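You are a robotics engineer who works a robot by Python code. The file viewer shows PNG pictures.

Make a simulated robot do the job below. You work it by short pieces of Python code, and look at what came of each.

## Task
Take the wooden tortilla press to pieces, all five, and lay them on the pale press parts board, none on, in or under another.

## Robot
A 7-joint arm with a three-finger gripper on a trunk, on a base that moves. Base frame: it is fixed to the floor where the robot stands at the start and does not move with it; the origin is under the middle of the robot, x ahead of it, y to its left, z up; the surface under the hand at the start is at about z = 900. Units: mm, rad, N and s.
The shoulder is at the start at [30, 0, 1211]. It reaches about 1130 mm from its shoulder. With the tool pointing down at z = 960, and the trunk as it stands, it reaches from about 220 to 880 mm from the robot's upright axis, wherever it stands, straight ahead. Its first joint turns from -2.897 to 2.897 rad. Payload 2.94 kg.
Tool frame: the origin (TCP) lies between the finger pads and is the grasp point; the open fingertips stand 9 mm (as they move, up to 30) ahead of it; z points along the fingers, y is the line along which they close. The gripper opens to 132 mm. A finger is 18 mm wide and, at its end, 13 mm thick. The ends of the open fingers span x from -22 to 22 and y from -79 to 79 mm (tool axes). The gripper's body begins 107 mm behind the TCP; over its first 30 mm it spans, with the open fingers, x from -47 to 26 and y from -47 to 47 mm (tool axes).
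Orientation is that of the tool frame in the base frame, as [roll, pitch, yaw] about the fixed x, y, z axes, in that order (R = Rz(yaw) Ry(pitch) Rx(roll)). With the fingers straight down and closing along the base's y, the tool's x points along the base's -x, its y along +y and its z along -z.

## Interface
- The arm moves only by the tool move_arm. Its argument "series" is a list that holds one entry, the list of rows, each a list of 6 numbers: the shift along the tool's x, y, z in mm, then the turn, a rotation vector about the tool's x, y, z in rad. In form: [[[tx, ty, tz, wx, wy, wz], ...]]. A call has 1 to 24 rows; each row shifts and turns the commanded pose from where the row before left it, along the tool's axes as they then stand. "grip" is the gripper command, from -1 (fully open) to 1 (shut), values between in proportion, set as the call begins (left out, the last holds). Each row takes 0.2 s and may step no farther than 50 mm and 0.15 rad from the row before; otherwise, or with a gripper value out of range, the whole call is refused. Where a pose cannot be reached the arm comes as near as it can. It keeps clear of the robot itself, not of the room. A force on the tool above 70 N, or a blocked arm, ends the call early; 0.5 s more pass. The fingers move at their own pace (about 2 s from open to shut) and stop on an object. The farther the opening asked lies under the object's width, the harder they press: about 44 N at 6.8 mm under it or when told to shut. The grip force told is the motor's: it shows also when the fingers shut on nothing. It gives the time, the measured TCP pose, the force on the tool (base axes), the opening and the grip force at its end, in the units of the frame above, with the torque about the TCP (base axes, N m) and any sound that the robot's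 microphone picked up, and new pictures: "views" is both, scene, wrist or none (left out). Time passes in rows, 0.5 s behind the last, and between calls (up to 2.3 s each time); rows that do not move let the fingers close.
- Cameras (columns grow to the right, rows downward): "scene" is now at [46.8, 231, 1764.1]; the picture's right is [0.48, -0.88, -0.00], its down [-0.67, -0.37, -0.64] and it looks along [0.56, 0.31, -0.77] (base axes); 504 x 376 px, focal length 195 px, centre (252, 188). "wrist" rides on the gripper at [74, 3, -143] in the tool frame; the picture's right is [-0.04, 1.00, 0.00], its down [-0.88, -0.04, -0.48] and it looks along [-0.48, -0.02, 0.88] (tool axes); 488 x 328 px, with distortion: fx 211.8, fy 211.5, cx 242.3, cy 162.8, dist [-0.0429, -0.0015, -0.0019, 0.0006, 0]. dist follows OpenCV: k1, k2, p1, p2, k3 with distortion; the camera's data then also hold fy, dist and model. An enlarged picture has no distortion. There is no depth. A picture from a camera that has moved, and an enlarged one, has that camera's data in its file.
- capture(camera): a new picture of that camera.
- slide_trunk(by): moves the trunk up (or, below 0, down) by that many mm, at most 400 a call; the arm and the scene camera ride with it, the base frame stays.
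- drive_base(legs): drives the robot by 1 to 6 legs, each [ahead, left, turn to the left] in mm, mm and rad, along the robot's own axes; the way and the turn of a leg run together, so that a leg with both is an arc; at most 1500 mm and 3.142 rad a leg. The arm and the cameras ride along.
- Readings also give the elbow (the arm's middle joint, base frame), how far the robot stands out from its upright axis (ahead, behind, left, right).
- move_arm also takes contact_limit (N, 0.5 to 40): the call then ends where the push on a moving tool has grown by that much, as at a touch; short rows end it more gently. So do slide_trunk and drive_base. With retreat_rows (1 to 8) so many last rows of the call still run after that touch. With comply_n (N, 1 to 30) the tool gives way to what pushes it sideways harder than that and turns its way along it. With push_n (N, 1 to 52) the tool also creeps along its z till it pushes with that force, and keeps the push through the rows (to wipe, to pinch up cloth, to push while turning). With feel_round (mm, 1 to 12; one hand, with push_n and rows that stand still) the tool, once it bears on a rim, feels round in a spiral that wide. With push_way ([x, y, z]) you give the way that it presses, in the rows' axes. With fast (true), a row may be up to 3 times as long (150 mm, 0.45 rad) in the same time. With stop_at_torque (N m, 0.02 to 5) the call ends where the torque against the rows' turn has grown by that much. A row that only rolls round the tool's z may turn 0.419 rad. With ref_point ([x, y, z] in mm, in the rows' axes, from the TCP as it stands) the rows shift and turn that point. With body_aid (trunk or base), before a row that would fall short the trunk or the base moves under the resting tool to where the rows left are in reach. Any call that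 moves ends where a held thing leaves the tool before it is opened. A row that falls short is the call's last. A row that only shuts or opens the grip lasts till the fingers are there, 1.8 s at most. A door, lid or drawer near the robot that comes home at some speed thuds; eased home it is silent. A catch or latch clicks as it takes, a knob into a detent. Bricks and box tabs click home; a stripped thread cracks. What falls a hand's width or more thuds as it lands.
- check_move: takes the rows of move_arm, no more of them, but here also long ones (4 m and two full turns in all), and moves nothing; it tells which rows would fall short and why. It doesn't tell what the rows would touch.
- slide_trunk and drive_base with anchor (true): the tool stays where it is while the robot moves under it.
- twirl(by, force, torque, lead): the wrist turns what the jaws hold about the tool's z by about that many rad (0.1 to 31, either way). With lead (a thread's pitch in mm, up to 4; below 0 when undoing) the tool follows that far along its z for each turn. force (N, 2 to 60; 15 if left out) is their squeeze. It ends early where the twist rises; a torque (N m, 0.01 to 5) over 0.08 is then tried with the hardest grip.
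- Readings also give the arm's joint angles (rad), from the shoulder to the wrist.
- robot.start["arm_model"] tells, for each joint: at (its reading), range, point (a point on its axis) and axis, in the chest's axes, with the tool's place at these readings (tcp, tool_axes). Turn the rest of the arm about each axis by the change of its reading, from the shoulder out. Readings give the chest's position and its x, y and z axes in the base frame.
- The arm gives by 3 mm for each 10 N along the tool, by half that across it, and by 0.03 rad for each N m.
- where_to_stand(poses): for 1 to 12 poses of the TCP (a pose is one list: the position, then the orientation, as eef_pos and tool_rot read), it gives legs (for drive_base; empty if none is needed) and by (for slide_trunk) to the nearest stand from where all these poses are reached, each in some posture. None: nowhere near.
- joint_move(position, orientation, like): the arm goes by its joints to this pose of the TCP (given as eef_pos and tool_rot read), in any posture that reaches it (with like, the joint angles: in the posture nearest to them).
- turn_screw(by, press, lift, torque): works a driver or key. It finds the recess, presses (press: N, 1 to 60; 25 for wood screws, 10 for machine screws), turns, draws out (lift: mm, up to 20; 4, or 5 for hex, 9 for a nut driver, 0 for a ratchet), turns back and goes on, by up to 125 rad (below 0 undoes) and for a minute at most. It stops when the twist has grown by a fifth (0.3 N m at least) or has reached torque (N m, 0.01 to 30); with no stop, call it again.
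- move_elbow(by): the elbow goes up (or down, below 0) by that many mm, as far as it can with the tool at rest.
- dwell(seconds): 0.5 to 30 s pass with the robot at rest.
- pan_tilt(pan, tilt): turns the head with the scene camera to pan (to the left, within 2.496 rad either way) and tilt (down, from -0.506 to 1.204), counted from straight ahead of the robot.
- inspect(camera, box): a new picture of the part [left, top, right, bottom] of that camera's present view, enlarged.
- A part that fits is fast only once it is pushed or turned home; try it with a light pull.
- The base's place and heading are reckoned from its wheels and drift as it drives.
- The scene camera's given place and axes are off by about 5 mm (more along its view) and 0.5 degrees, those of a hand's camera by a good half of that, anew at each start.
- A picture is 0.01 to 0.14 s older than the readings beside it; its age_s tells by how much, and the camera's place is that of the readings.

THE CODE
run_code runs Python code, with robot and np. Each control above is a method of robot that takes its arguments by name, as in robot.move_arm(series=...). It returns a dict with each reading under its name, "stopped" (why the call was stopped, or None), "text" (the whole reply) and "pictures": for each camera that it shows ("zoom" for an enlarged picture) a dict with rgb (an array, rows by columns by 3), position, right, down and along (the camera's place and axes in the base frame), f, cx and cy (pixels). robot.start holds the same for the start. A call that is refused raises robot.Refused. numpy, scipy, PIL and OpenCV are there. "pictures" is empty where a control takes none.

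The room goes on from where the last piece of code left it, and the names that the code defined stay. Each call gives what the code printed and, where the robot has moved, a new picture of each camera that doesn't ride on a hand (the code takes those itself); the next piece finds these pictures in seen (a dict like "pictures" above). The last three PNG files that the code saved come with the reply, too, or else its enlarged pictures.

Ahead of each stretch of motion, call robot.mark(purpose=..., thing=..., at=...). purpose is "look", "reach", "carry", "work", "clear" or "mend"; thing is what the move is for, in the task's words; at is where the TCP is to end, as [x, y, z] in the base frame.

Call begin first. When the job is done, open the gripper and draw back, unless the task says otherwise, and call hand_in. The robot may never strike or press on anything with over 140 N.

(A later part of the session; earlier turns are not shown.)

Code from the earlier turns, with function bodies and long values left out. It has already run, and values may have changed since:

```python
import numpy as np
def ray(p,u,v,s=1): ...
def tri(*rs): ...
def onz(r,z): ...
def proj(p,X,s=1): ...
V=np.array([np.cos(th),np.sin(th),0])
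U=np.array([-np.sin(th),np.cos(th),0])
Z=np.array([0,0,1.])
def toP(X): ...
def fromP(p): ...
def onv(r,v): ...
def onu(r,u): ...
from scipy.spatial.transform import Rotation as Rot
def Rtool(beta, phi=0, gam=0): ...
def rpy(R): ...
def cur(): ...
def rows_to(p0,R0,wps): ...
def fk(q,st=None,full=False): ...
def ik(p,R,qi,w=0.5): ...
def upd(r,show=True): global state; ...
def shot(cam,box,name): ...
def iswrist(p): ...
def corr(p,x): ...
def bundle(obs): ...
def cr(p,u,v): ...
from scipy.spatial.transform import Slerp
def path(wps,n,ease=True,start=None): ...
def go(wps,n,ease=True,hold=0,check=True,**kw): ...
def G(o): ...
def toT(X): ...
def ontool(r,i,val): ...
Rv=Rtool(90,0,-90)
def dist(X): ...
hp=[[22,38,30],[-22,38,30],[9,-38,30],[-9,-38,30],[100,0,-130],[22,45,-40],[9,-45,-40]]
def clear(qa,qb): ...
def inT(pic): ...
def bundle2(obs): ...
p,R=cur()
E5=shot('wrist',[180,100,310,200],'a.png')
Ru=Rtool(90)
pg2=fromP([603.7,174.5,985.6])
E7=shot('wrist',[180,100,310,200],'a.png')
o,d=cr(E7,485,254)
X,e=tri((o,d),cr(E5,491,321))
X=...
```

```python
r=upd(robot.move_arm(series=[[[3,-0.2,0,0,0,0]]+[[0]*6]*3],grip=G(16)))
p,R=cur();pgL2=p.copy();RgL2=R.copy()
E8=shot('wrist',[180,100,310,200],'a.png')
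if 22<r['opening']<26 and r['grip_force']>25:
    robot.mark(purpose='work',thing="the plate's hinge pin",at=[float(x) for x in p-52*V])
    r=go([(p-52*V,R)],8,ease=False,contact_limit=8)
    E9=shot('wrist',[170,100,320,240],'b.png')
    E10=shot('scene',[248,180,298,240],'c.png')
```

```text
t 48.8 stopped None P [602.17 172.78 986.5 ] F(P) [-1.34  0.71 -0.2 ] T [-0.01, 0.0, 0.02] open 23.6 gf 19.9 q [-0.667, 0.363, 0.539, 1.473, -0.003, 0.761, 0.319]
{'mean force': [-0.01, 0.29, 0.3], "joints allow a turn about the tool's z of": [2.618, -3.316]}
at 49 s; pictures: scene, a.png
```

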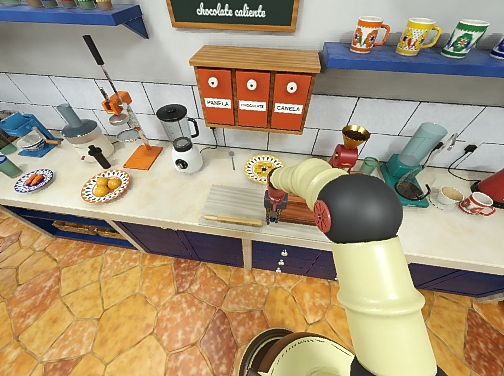

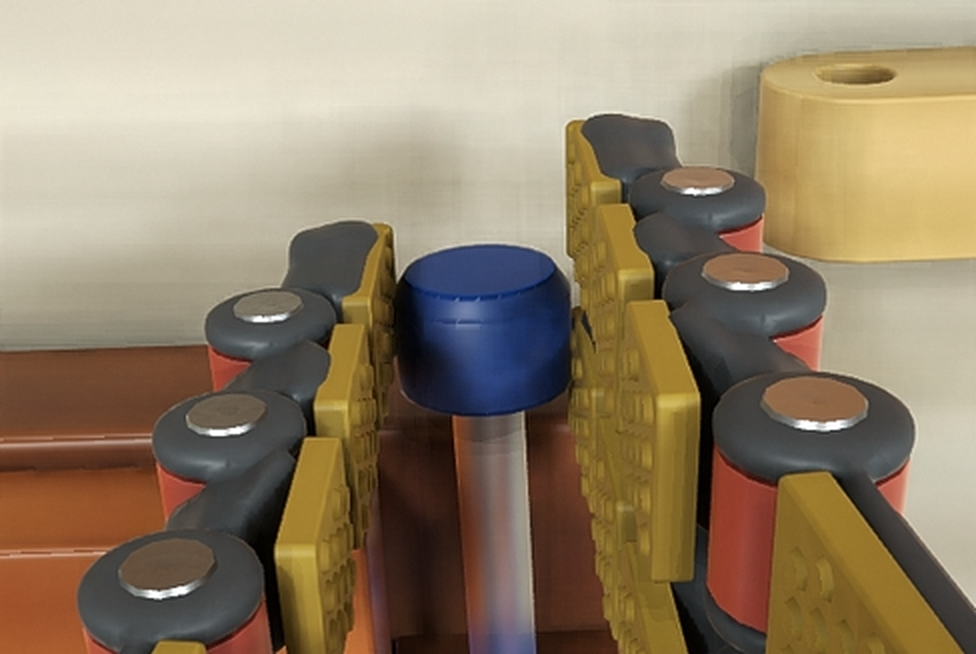

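```python
p,R=cur()
robot.mark(purpose='work',thing="the plate's hinge pin",at=[float(x) for x in p-53*V])
r=go([(p-53*V,R)],8,ease=False,contact_limit=8)
E9=shot('wrist',[170,100,320,240],'b.png')
E10=shot('scene',[248,180,298,240],'c.png')
```

```text
t 51.4 stopped None P [548.69 174.38 986.6 ] F(P) [-0.55 -0.33  0.1 ] T [-0.02, -0.05, 0.02] open 23.2 gf 41.4 q [-0.696, 0.246, 0.59, 1.611, -0.005, 0.684, 0.351]
{"joints allow a turn about the tool's z of": [2.618, -3.316]}
at 51 s; pictures: scene, b.png, c.png
```

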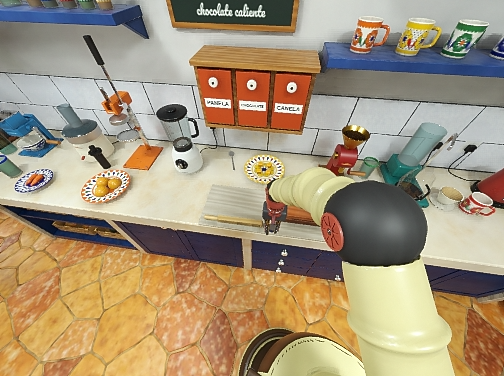

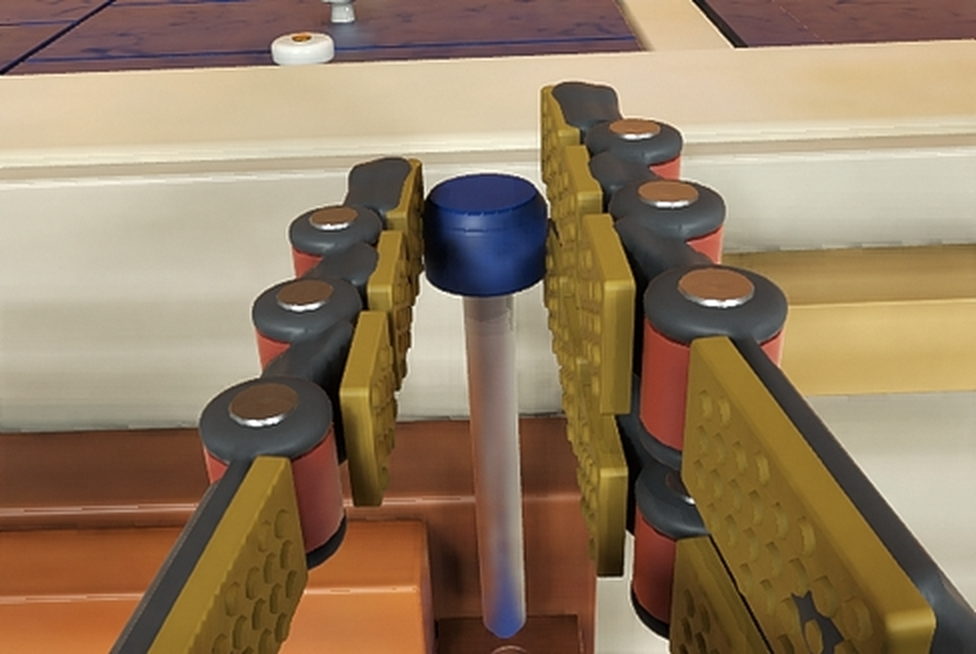

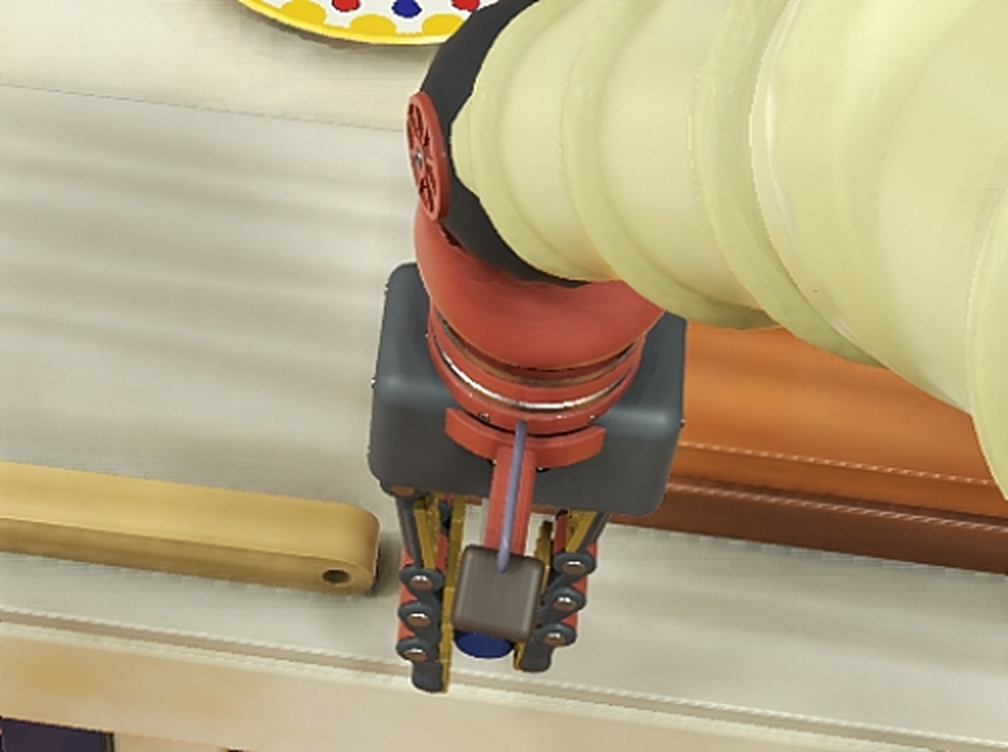

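```python
hf=toT(onz(cr(E9,484,194),963.3));tp=toT(onz(cr(E9,505,634),963.3));print(hf,tp)
p,R=cur()
layL=fromP([633,-122.5,toP(p)[2]-(963.3-924.4)])
wps=[(fromP([549,165,1012]),Ru),(fromP([551,100,1026]),Ru),(fromP([556,-50,1024]),Ru),(fromP([585,-115,1000]),Ru),(layL+15*Z,Ru)]
for x,_ in path(wps,17):print(toP(x).round(),end=' ')
robot.mark(purpose='carry',thing="the plate's hinge pin",at=[float(x) for x in layL])
r=go(wps,17)
F1=shot('wrist',[170,100,320,250],'a.png')
F2=shot('scene',[305,190,367,250],'b.png')
```

```text
[ 4.34 -1.03 23.27] [-108.42   -0.17   24.06]
[549. 172. 998.] [ 549.  166. 1011.] [ 549.  154. 1017.] [ 550.  132. 1023.] [ 551.  104. 1026.] [ 552.   77. 1026.] [ 552.   48. 1026.] [ 553.   18. 1025.] [ 554.  -12. 1025.] [ 555.  -41. 1024.] [ 559.  -69. 1022.] [ 570.  -97. 1013.] [ 582. -114. 1002.] [ 596. -118.  992.] [ 610. -121.  980.] [ 623. -122.  970.] [ 633. -123.  963.] t 55.2 stopped None P [ 634.81 -120.8   961.9 ] F(P) [ 0.1   0.28 -1.1 ] T [0.0, 0.0, 0.0] open 23.2 gf 41.6 q [-0.173, 0.422, 0.545, 1.429, 0.0, 0.745, -0.187]
{"joints allow a turn about the tool's z of": [3.142, -2.793]}
at 55 s; pictures: scene, a.png, b.png
```

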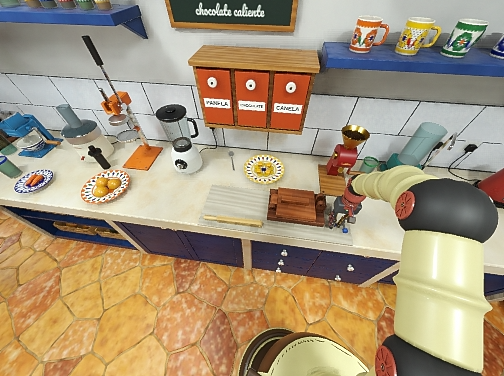

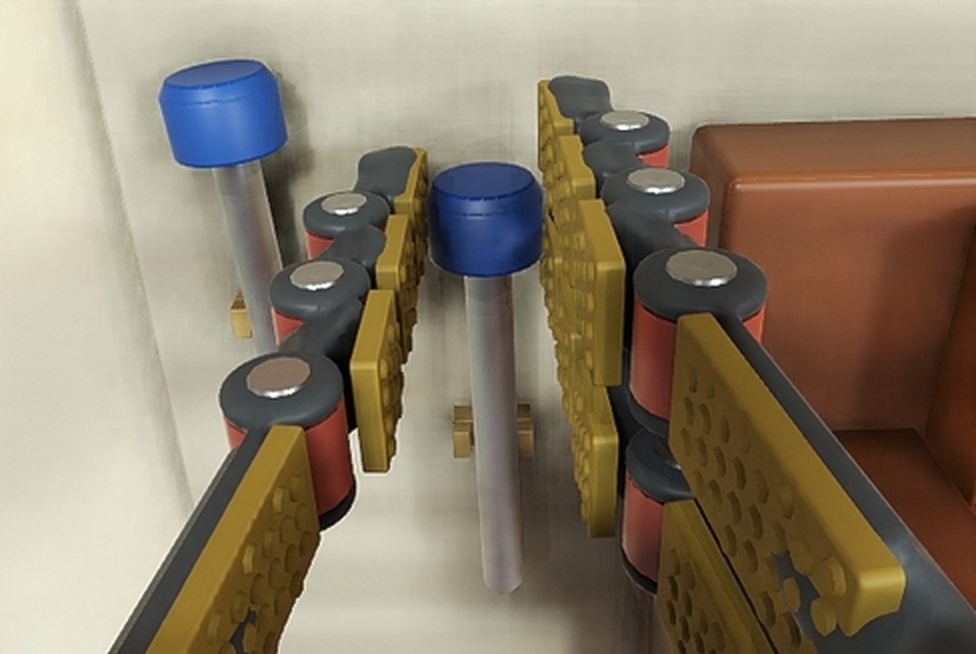

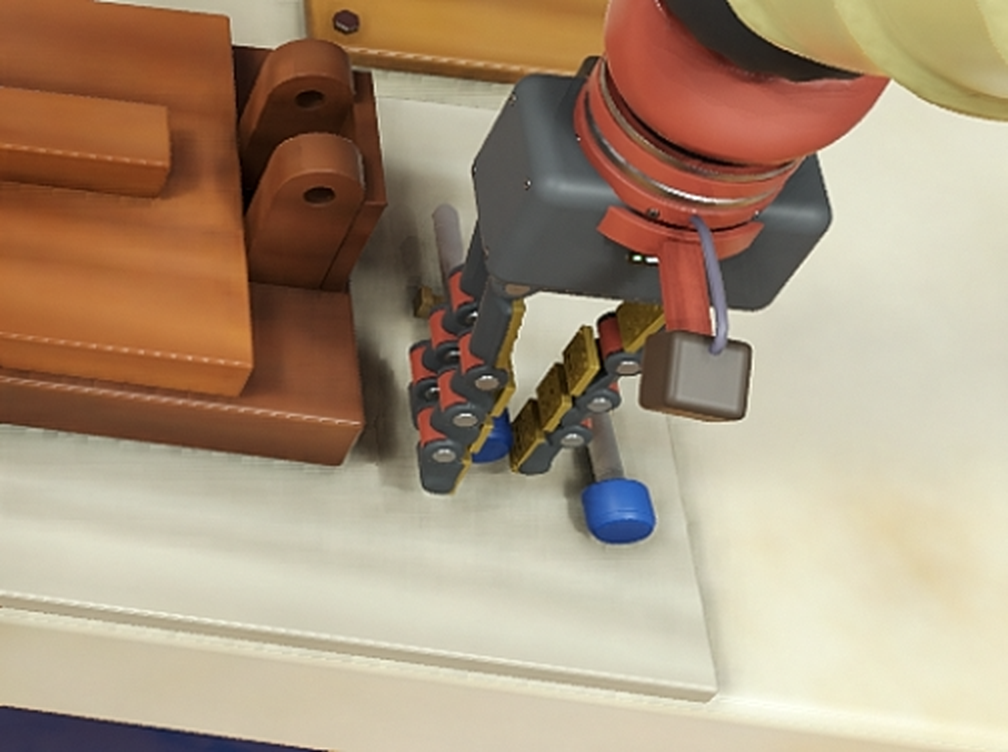

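```python
for uv in((453,433),(469,433),(534,431),(454,457)):print('rest',toP(onz(cr(F1,*uv),924.3)))
X,e=tri(cr(F1,503,588),cr(F2,444,208));print('tip',toP(X),e)
p,R=cur();print('head',toP(p+R@hf),'tip',toP(p+R@tp))
for uv in((474,445),(517,445)):print('shaft',toP(onz(cr(F1,*uv),938.5)))
```

```text
rest [ 703.43 -132.18  924.3 ]
rest [ 703.56 -128.2   924.3 ]
rest [ 703.47 -112.05  924.3 ]
rest [ 710.99 -132.29  924.3 ]
tip [ 744.39 -120.76  935.92] [0.3, 0.3]
head [ 630.34 -121.84  938.65] tip [ 743.08 -120.37  937.19]
shaft [ 696.01 -126.6   938.5 ]
shaft [ 696.33 -116.68  938.5 ]
at 55 s; pictures: none, as the robot has not moved
```

```python
p,R=cur()
r=go([(p-0.8*U-6*Z,R),(p-0.8*U-16*Z,R)],5,ease=False,contact_limit=2.5)
F3=shot('wrist',[170,100,320,250],'a.png')
```

```text
t 56.8 stopped stopped in row 5: the force on the tool changed by as much as was asked; the commanded pose now lies on the row's line, as far along as the tool got P [ 634.94 -122.76  948.8 ] F(P) [ 0.7  -0.69 -0.1 ] T [0.01, 0.01, -0.01] open 23.2 gf 41.2 q [-0.171, 0.442, 0.552, 1.419, 0.0, 0.728, -0.188]
{"joints allow a turn about the tool's z of": [3.142, -2.793], 'stopped in row 5': "the force on the tool changed by as much as was asked; the commanded pose now lies on the row's line, as far along as the tool got"}
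at 57 s; pictures: scene, a.png
```

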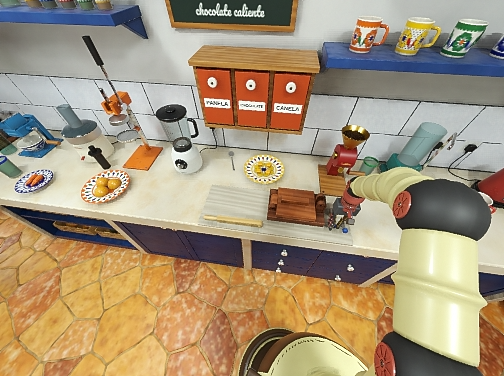

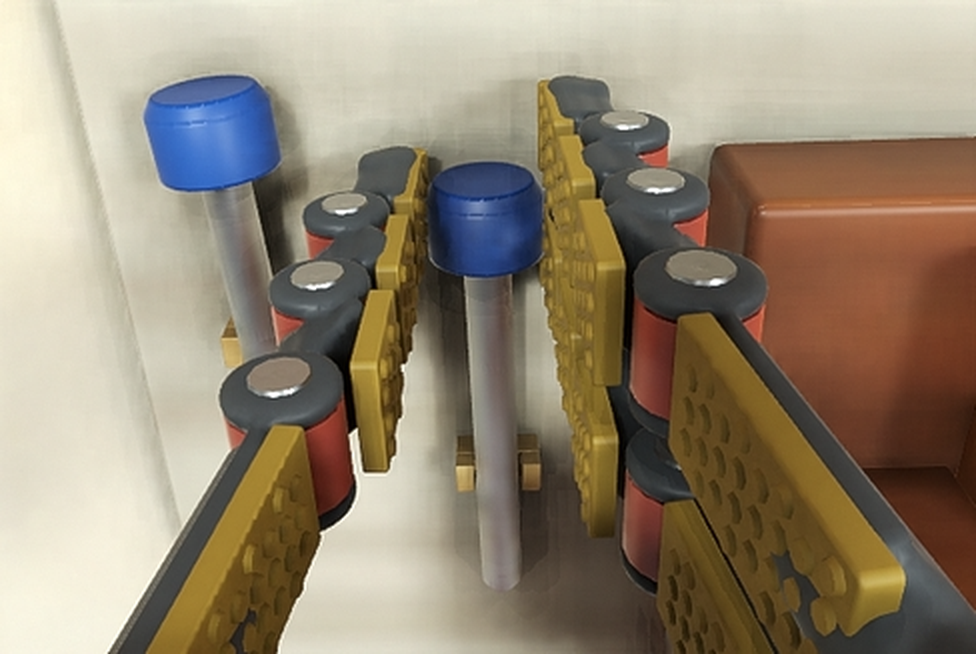

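```python
p,R=cur()
robot.mark(purpose='clear',thing="the plate's hinge pin",at=[float(x) for x in p+60*Z])
r=upd(robot.move_arm(series=[[[0]*6]],grip=G(33)))
p,R=cur()
r=go([(p+50*Z,R)],3)
ppl=fromP([719.5,71.5,1004.5])
robot.mark(purpose='reach',thing="the press's top plate",at=[float(x) for x in ppl])
p,R=cur();sl=Slerp([0,1],Rot.from_matrix([R,Rv]))
wps=[(fromP([632,-100,1050]),sl(.15).as_matrix()),(fromP([655,-15,1082]),sl(.55).as_matrix()),(fromP([708,60,1068]),sl(.92).as_matrix()),(ppl+38*Z,Rv)]
for x,Rx in path(wps,16):print(toP(x).round(),round(min(dist(x+Rx@h) for h in hp[:4])),end='; ')
r=go(wps,16,grip=G(48))
H0=shot('wrist',[0,0,488,328],'a.png')
H1=shot('scene',[255,175,367,250],'b.png')
```

```text
t 57.8 stopped None P [ 633.44 -123.92  949.8 ] F(P) [-0.17  0.7   0.  ] T [0.0, -0.03, 0.04] open 32.8 gf 0.0 q [-0.169, 0.442, 0.552, 1.421, 0.0, 0.73, -0.188]
{'mean force': [0.0, 0.25, -0.21], "joints allow a turn about the tool's z of": [3.142, -2.793]}
t 58.9 stopped None P [ 633.71 -122.63  997.3 ] F(P) [ 0.63 -0.02 -0.9 ] T [-0.01, 0.03, 0.0] open 32.8 gf 0.0 q [-0.169, 0.38, 0.52, 1.438, 0.0, 0.803, -0.188]
{"joints allow a turn about the tool's z of": [3.142, -2.793]}
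[ 633. -120. 1008.] 30; [ 632. -115. 1022.] 39; [ 632. -108. 1038.] 42; [ 632.  -99. 1051.] 45; [ 634.  -85. 1061.] 49; [ 637.  -68. 1070.] 39; [ 643.  -47. 1077.] 25; [ 650.  -27. 1081.] 25; [ 658.   -8. 1082.] 25; [ 669.   11. 1081.] 27; [ 682.   29. 1078.] 24; [ 694.   44. 1074.] 20; [ 704.   55. 1070.] 17; [ 711.   63. 1064.] 17; [ 716.   68. 1052.] 19; [ 719.   71. 1043.] 22; t 62.5 stopped None P [ 719.48   72.1  1045.7 ] F(P) [-0.12  1.11 -0.4 ] T [0.03, 0.01, 0.0] open 48.2 gf 0.1 q [-0.473, 0.532, 0.398, 1.208, 0.0, 0.998, -1.449]
{"joints allow a turn about the tool's z of": [4.363, -1.571]}
at 63 s; pictures: scene, a.png, b.png
```

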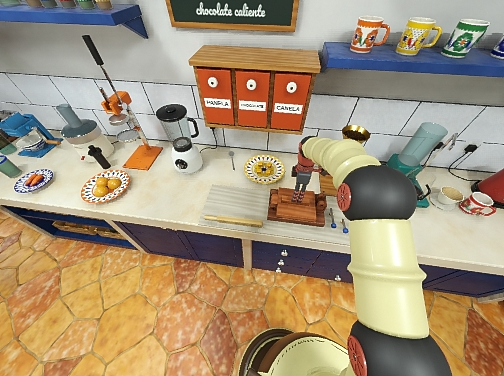

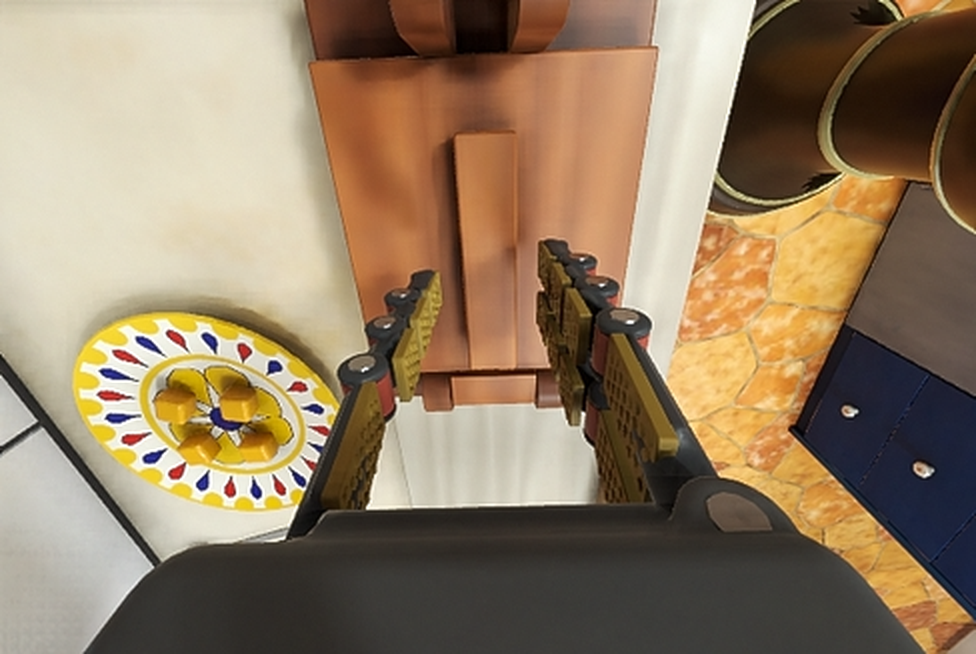

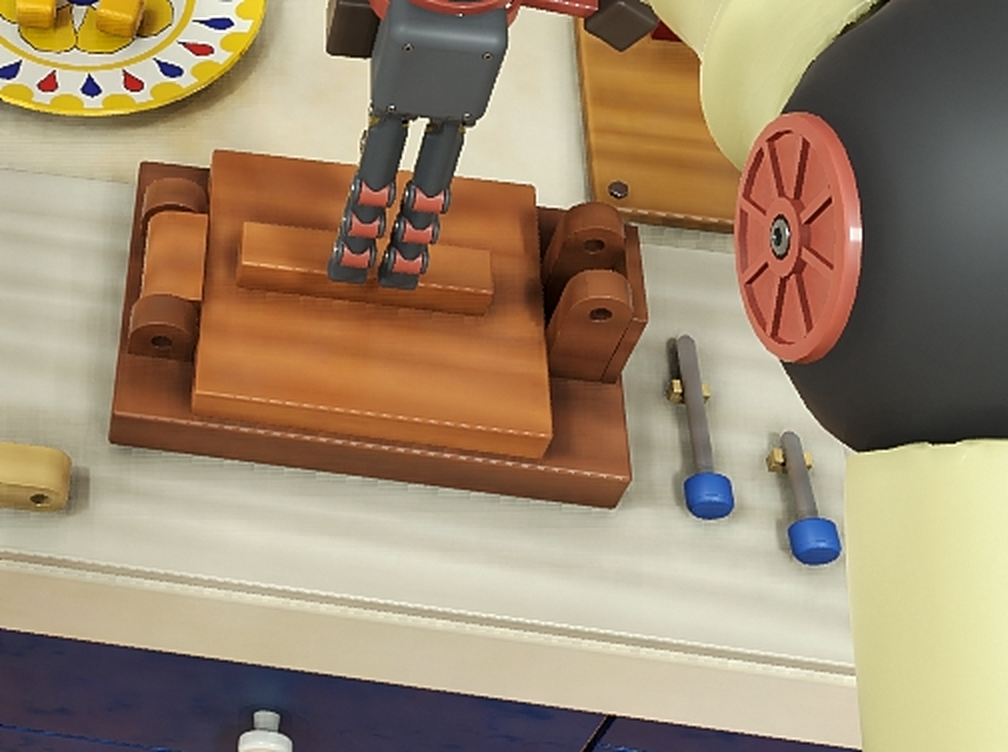

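```python
for uv in((455,135),(514,131),(472,368),(515,368)):print('ridge',toP(onz(cr(H0,*uv),995)))
for uv in((310,62),(658,47)):print('plate',toP(onz(cr(H0,*uv),970.8)))
for uv in((452,404),(535,403)):print('tongue',toP(onz(cr(H0,*uv),977)))
p,R=cur();print(Rot.from_matrix(Rv.T@R).as_rotvec()*1000)
```

```text
ridge [734.08   4.15 995.  ]
ridge [706.68   3.66 995.  ]
ridge [734.19 136.27 995.  ]
ridge [706.99 137.42 995.  ]
plate [803.26 -29.6  970.8 ]
plate [636.51 -28.37 970.8 ]
tongue [752.17 180.58 977.  ]
tongue [691.41 182.2  977.  ]
[-2.59 -1.    3.38]
at 63 s; pictures: none, as the robot has not moved
```

```python
p,R=cur()
ppl=fromP([720,71.5,1004.5])
robot.mark(purpose='reach',thing="the press's top plate",at=[float(x) for x in ppl])
r=go([(ppl,R)],4)
r=upd(robot.move_arm(series=[[[0]*6]],grip=G(16)))
H2=shot('scene',[255,175,345,240],'b.png')
if 24<r['opening']<30:
    p,R=cur();ppl0=p.copy()
    robot.mark(purpose='carry',thing="the press's top plate",at=[float(x) for x in fromP([716,361,968.5])])
    r=go([(p+42*Z,R)],6,ease=False,contact_limit=16)
    H3=shot('scene',[255,170,345,240],'c.png')
```

```text
t 63.8 stopped None P [ 720.05   69.33 1004.2 ] F(P) [-0.1  -0.28  0.7 ] T [-0.02, -0.02, 0.01] open 48.2 gf 0.0 q [-0.468, 0.569, 0.424, 1.208, 0.0, 0.934, -1.452]
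{"joints allow a turn about the tool's z of": [4.363, -1.396]}
t 64.9 stopped None P [ 718.7    69.72 1004.1 ] F(P) [-3.36 -0.14  0.4 ] T [-0.19, -0.01, -0.06] open 29.7 gf 39.1 q [-0.468, 0.572, 0.424, 1.204, 0.0, 0.939, -1.454]
{'mean force': [-1.33, -0.46, 0.33], "joints allow a turn about the tool's z of": [4.363, -1.396]}
t 67.3 stopped stopped in row 6: the held thing left the tool; the commanded pose is now the measured one P [ 718.5    72.04 1043.7 ] F(P) [-1.19 -0.62  0.4 ] T [-0.03, 0.01, -0.02] open 16.1 gf 0.2 q [-0.471, 0.529, 0.401, 1.213, 0.0, 0.991, -1.45]
{"joints allow a turn about the tool's z of": [4.363, -1.571], 'stopped in row 6': 'the held thing left the tool; the commanded pose is now the measured one'}
at 67 s; pictures: scene, b.png, c.png
```

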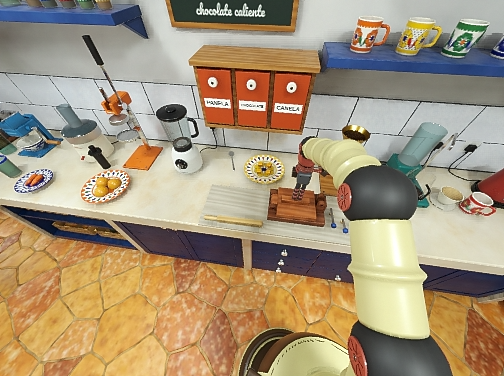

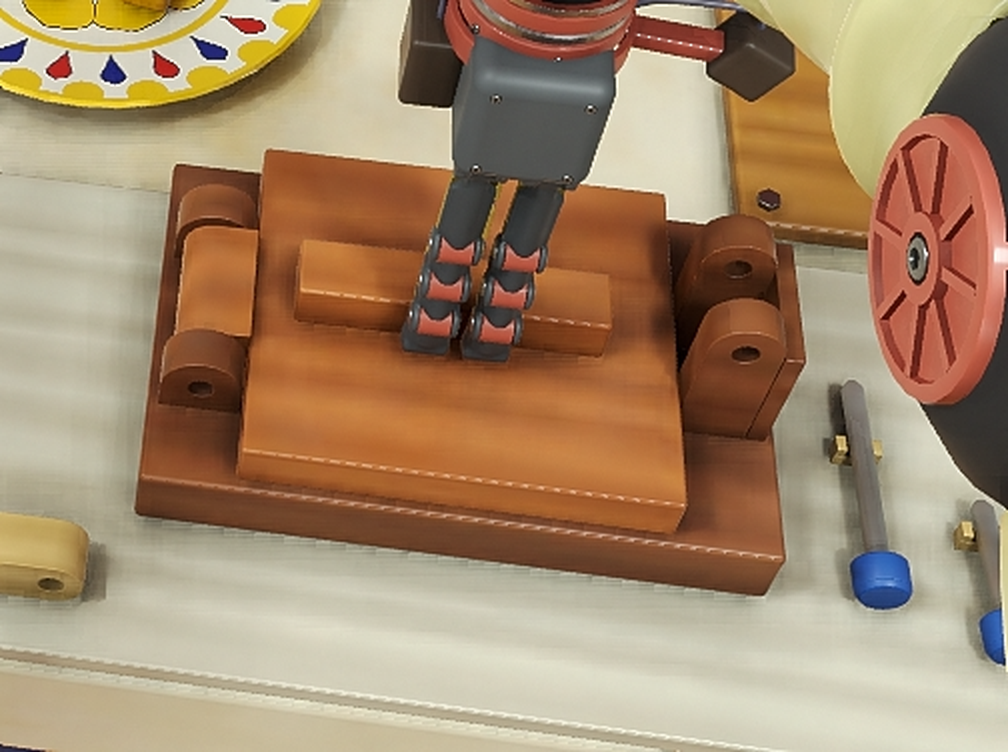

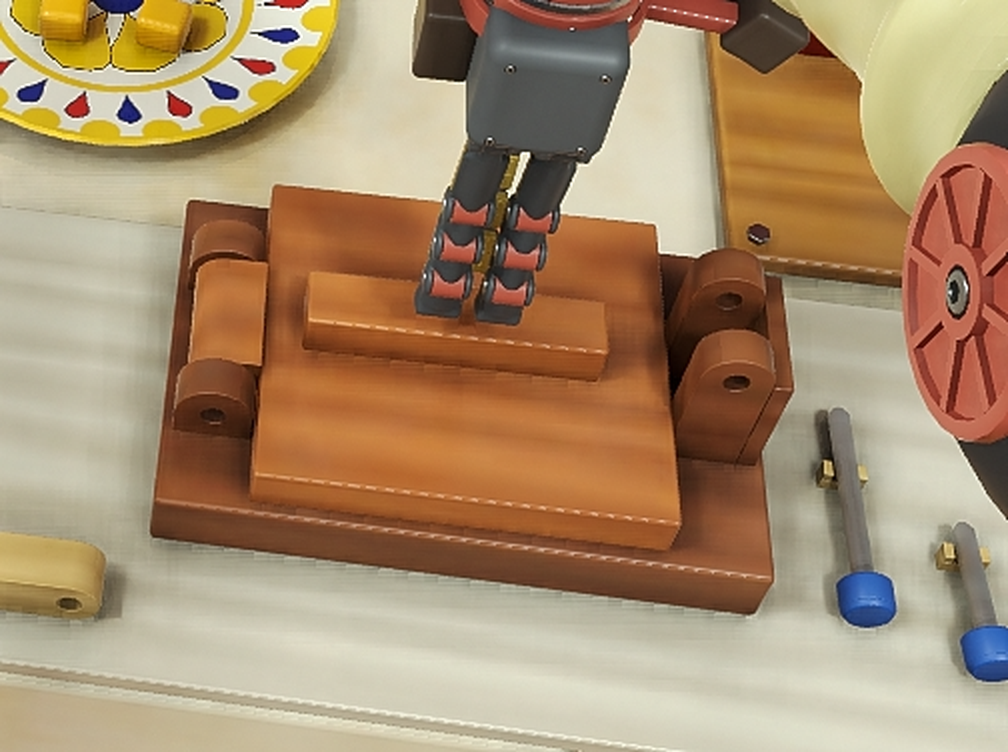

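```python
print(r['text'])
H4=shot('wrist',[185,35,305,125],'a.png')
H5=shot('wrist',[0,0,488,328],'b.png')
H6=shot('scene',[262,180,304,222],'c.png')
```

```text
t: 67.3
eef_pos: [648.6, 317.4, 1043.7]
tool_rot: [-3.141, 0.001, -1.221]
wrist_force: [-0.9, -1.0, 0.4]
torque: [-0.03, 0.01, -0.02]
opening: 16.1
grip_force: 0.2
joint angles: [-0.471, 0.529, 0.401, 1.213, 0.0, 0.991, -1.45]
elbow: [312.7, 144.1, 1506.0]
joints allow a turn about the tool's z of: [4.363, -1.571]
trunk travel left (down, up): [-276.0, 264.0]
robot x, y, heading: [-0.1, 3.2, -0.002]
stands out: [712.0, 270.0, 376.0, 270.0]
chest position: [5.8, 4.3, 1211.2]
chest axes: [[1.0, 0.0, -0.0054], [0.0, 1.0, -0.0034], [0.0054, 0.0034, 1.0]]
head pan, tilt: [0.503, 0.873]
stopped in row 6: the held thing left the tool; the commanded pose is now the measured one
at 67 s; pictures: a.png, b.png, c.png
```

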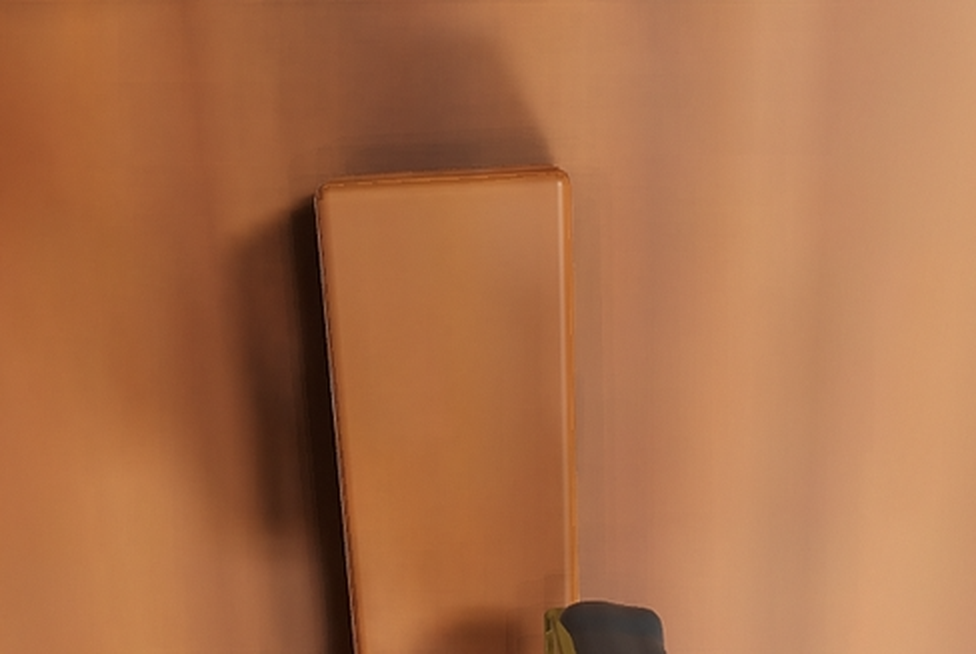

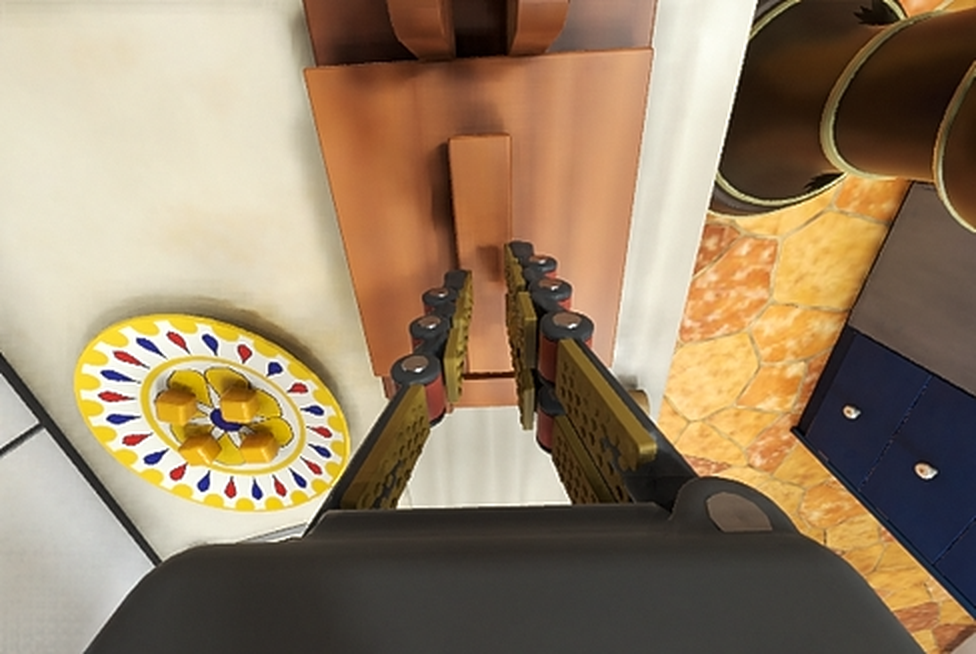

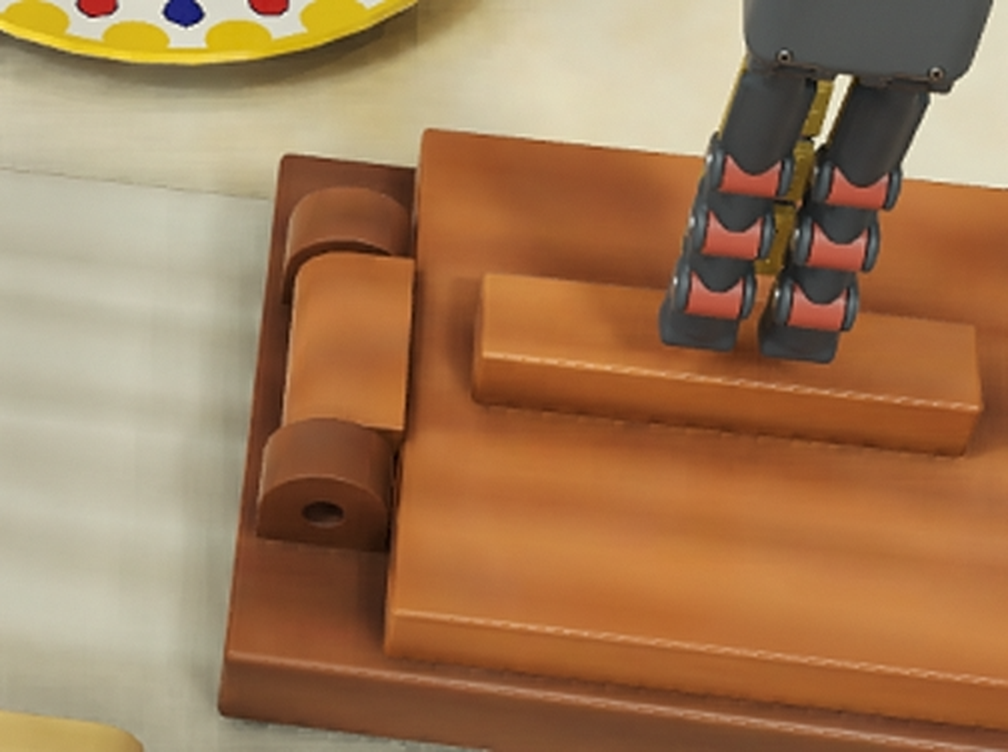

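```python
for k,a,b in(('ridge FR top',(566,176),(980,408)),('ridge BR top',(319,189),(974,326))):
    X,e=tri(cr(H4,*a),cr(H6,*b));print(k,toP(X),e)
for uv in((316,200),(571,185),(353,650),(579,600)):print('sil',toP(onz(cr(H4,*uv),994)))
for uv in((304,69),(653,48),(372,376)):print('plate',toP(onz(cr(H5,*uv),970.8)))
for uv,z in(((480,354),995),((486,275),995),((473,404),971),((966,455),971),((391,610),970.8),((425,129),970.8),((226,655),947.5),((283,154),947.5)):print('scene',toP(onz(cr(H6,*uv),z)))
print('fingertips at grip (scene):',[toP(onv(cr(H2,*uv),718.7-15-10)) for uv in((405,350),(507,358))])
H7=shot('wrist',[190,110,300,230],'a.png')
H8=shot('wrist',[140,0,340,50],'b.png')
```

```text
ridge FR top [707.86   4.12 995.35] [0.0, 0.0]
ridge BR top [736.39   4.26 994.28] [0.0, 0.0]
sil [736.86   5.39 994.  ]
sil [707.23   5.14 994.  ]
sil [736.96  59.59 994.  ]
sil [706.77  54.11 994.  ]
plate [806.07 -28.44 970.8 ]
plate [638.35 -29.24 970.8 ]
plate [808.08 155.82 970.8 ]
scene [707.07 137.88 995.  ]
scene [734.53 137.51 995.  ]
scene [707.63 137.08 971.  ]
scene [709.66   2.42 971.  ]
scene [637.5  155.37 970.8 ]
scene [805.78 155.94 970.8 ]
scene [631.86 197.37 947.5 ]
scene [809.71 196.68 947.5 ]
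fingertips at grip (scene): [array([693.7 ,  89.05, 977.54]), array([693.7 ,  45.69, 980.38])]
at 67 s; pictures: a.png, b.png
```

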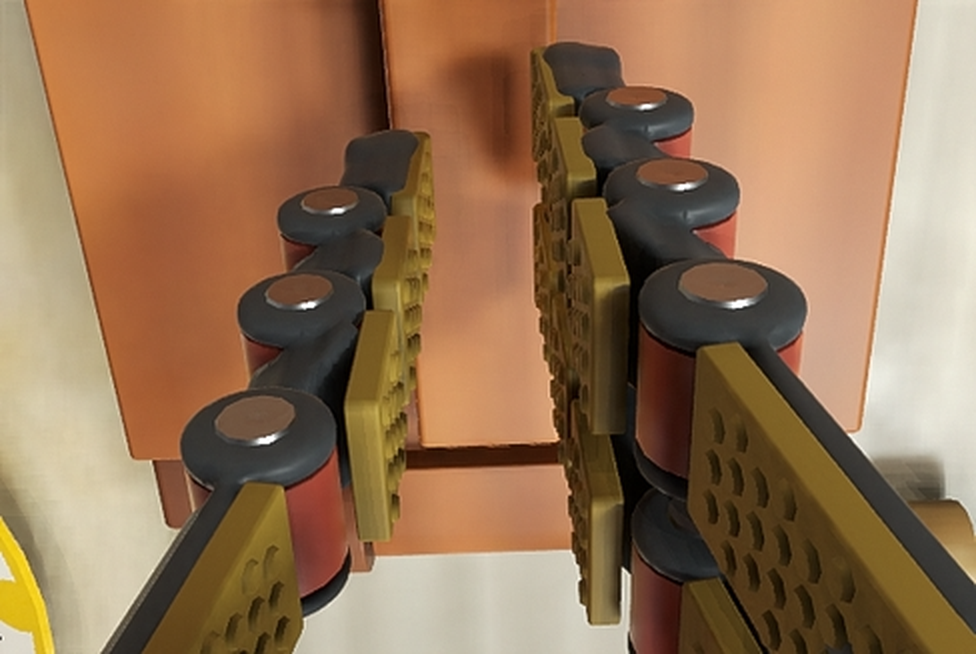

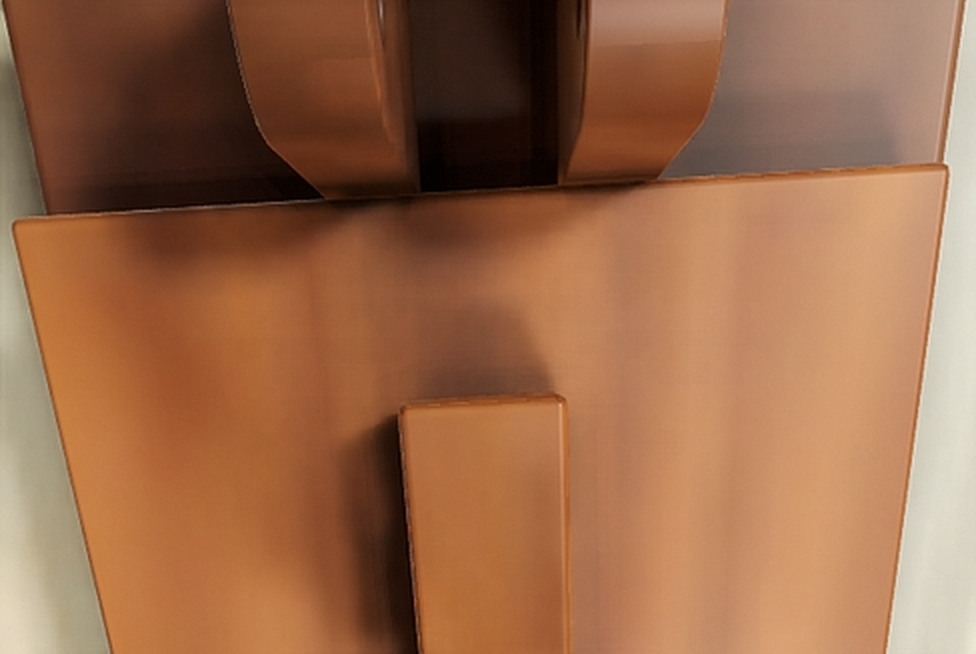

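```python
p,R=cur()
ppl=fromP([720.8,71,1002.8])
robot.mark(purpose='mend',thing="the press's top plate",at=[float(x) for x in ppl])
r=go([(p-10*Z+2*V,R)],3,grip=G(46))
print(r['opening'])
p,R=cur()
r=go([(ppl,R)],4,contact_limit=4)
r=upd(robot.move_arm(series=[[[0]*6]],grip=1))
H9=shot('wrist',[190,110,300,230],'a.png')
```

```text
t 68.3 stopped None P [ 721.77   70.5  1031.6 ] F(P) [-0.69  0.15  0.4 ] T [-0.01, -0.01, 0.0] open 46.0 gf 0.1 q [-0.469, 0.546, 0.405, 1.204, 0.0, 0.979, -1.452]
{"joints allow a turn about the tool's z of": [4.363, -1.571]}
46.0
t 69.8 stopped None P [ 721.79   69.43 1004.9 ] F(P) [0.2  0.25 0.  ] T [-0.02, -0.01, 0.01] open 46.0 gf 0.1 q [-0.469, 0.572, 0.424, 1.204, 0.0, 0.935, -1.452]
{"joints allow a turn about the tool's z of": [4.363, -1.571]}
t 71.2 stopped None P [ 721.36   69.69 1004.  ] F(P) [-2.55 -1.4  -0.1 ] T [0.01, 0.04, 0.04] open 30.1 gf 44.2 q [-0.469, 0.569, 0.426, 1.208, -0.002, 0.93, -1.454]
{'mean force': [-0.91, -0.87, 0.21], "joints allow a turn about the tool's z of": [4.363, -1.571]}
at 71 s; pictures: scene, a.png
```

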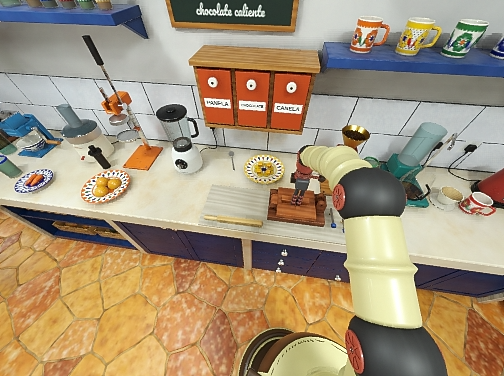

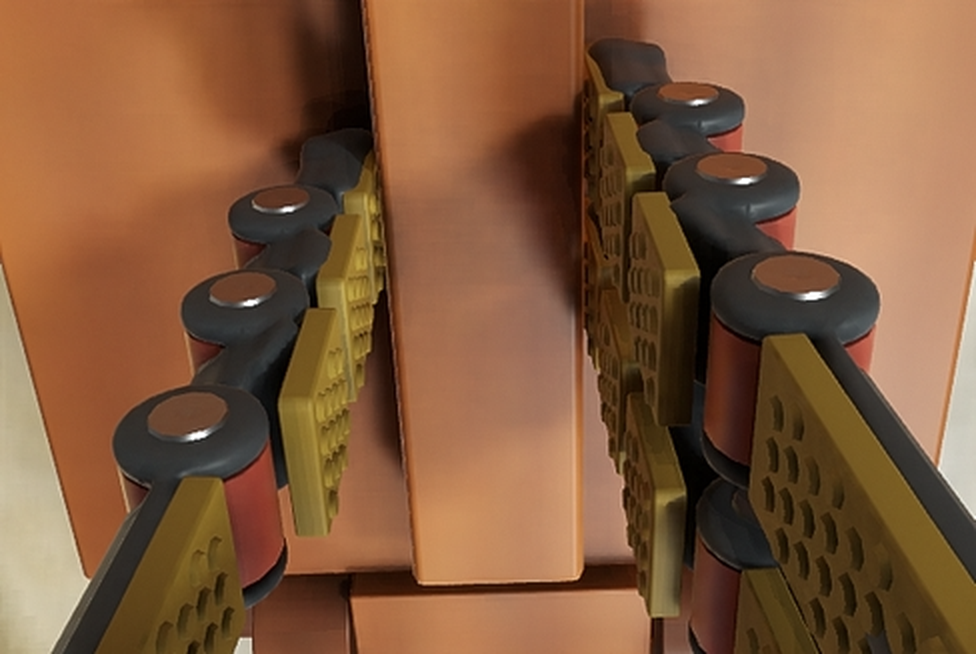

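```python
H10=shot('scene',[262,180,332,232],'b.png')
p,R=cur();ppl0=p.copy()
robot.mark(purpose='carry',thing="the press's top plate",at=[float(x) for x in fromP([716,361,968.5])])
r=go([(p+6*Z,R)],2,ease=False,hold=3)
H11=shot('wrist',[190,110,300,230],'a.png')
H12=shot('scene',[262,180,332,232],'c.png')
```

```text
t 72.3 stopped None P [ 720.82   68.83 1008.2 ] F(P) [ 0.27  0.43 -6.5 ] T [-0.01, 0.03, -0.01] open 30.1 gf 44.0 q [-0.469, 0.557, 0.426, 1.216, 0.0, 0.93, -1.452]
{'mean force': [0.03, 0.36, -6.39], "joints allow a turn about the tool's z of": [4.363, -1.571]}
at 72 s; pictures: scene, b.png, a.png, c.png
```

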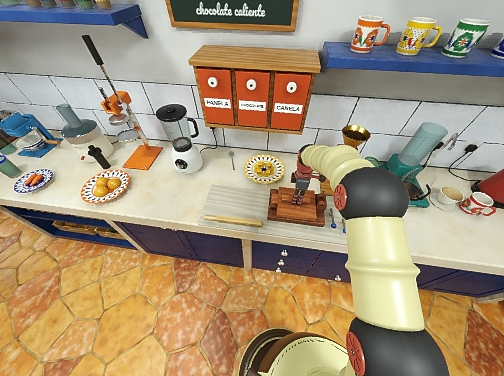

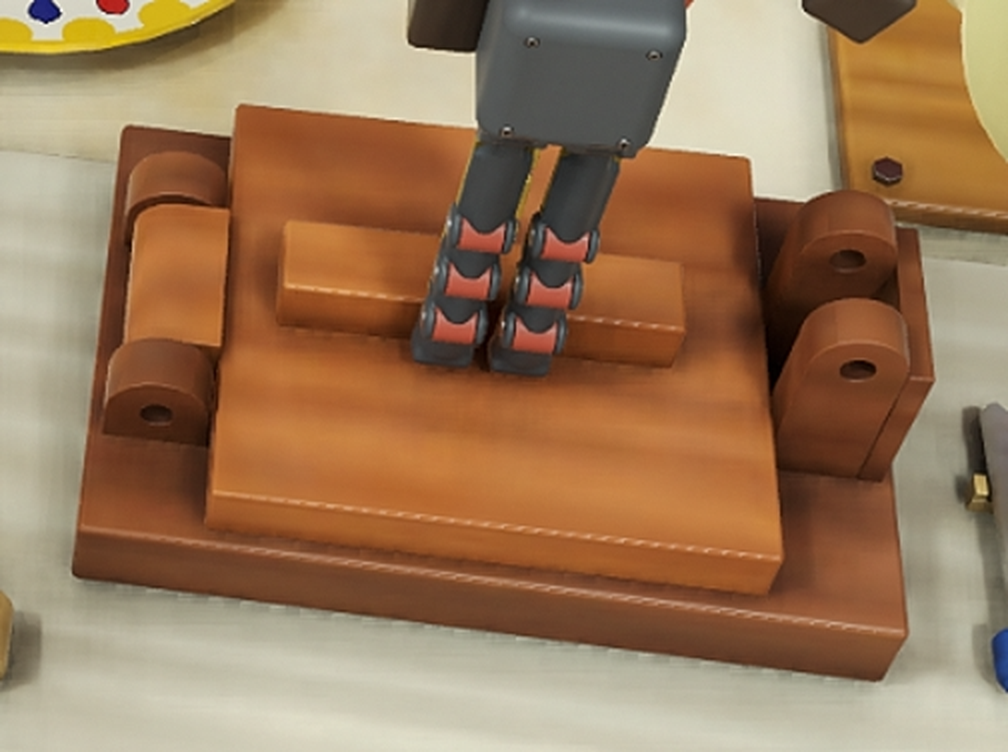

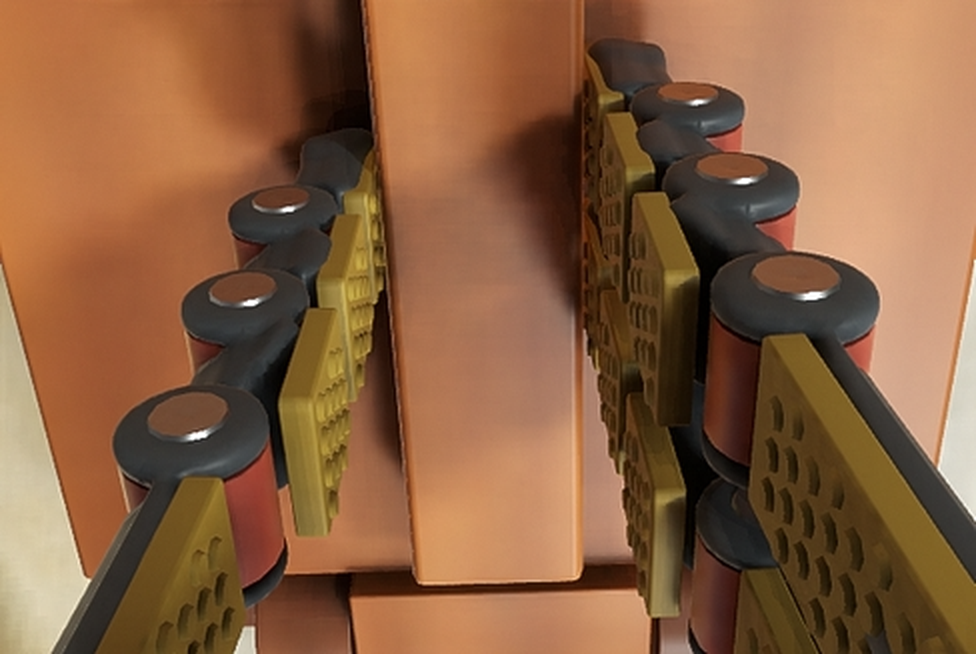

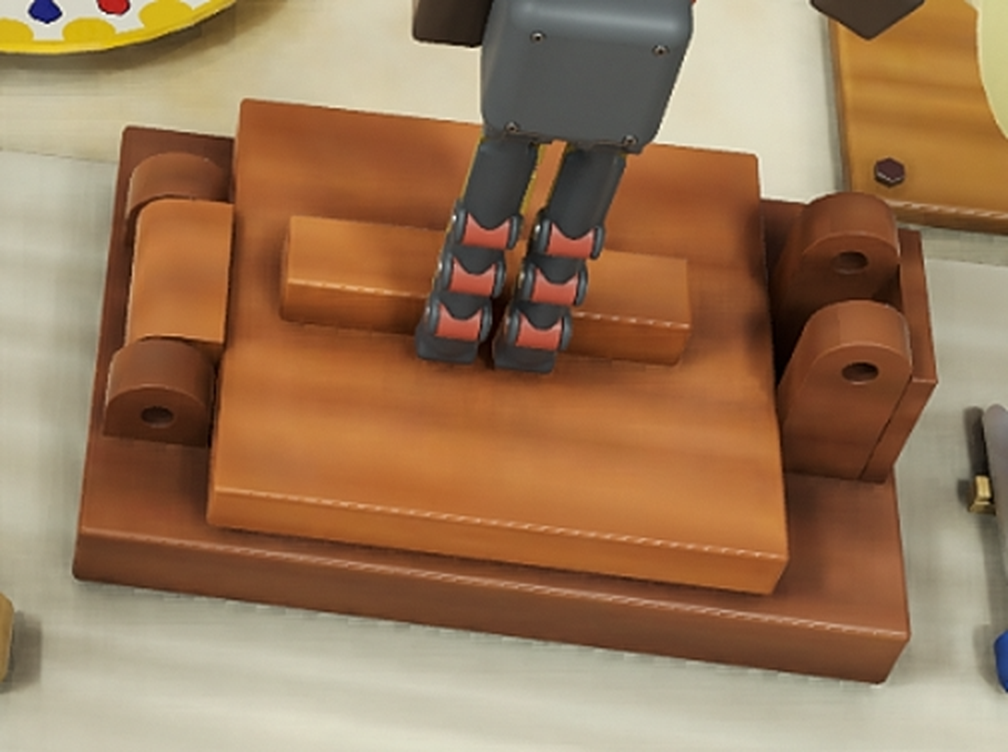

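```python
p,R=cur()
r=go([(p+16*Z+0.6*U,R)],4,ease=False,contact_limit=3.5)
H13=shot('wrist',[190,110,300,230],'a.png')
H14=shot('scene',[262,176,332,228],'c.png')
```

```text
t 73.5 stopped None P [ 720.22   71.5  1025.1 ] F(P) [-1.37 -1.09 -6.3 ] T [-0.03, 0.07, 0.1] open 30.1 gf 43.6 q [-0.473, 0.548, 0.412, 1.21, -0.003, 0.967, -1.45]
{"joints allow a turn about the tool's z of": [4.363, -1.571]}
at 73 s; pictures: scene, a.png, c.png
```

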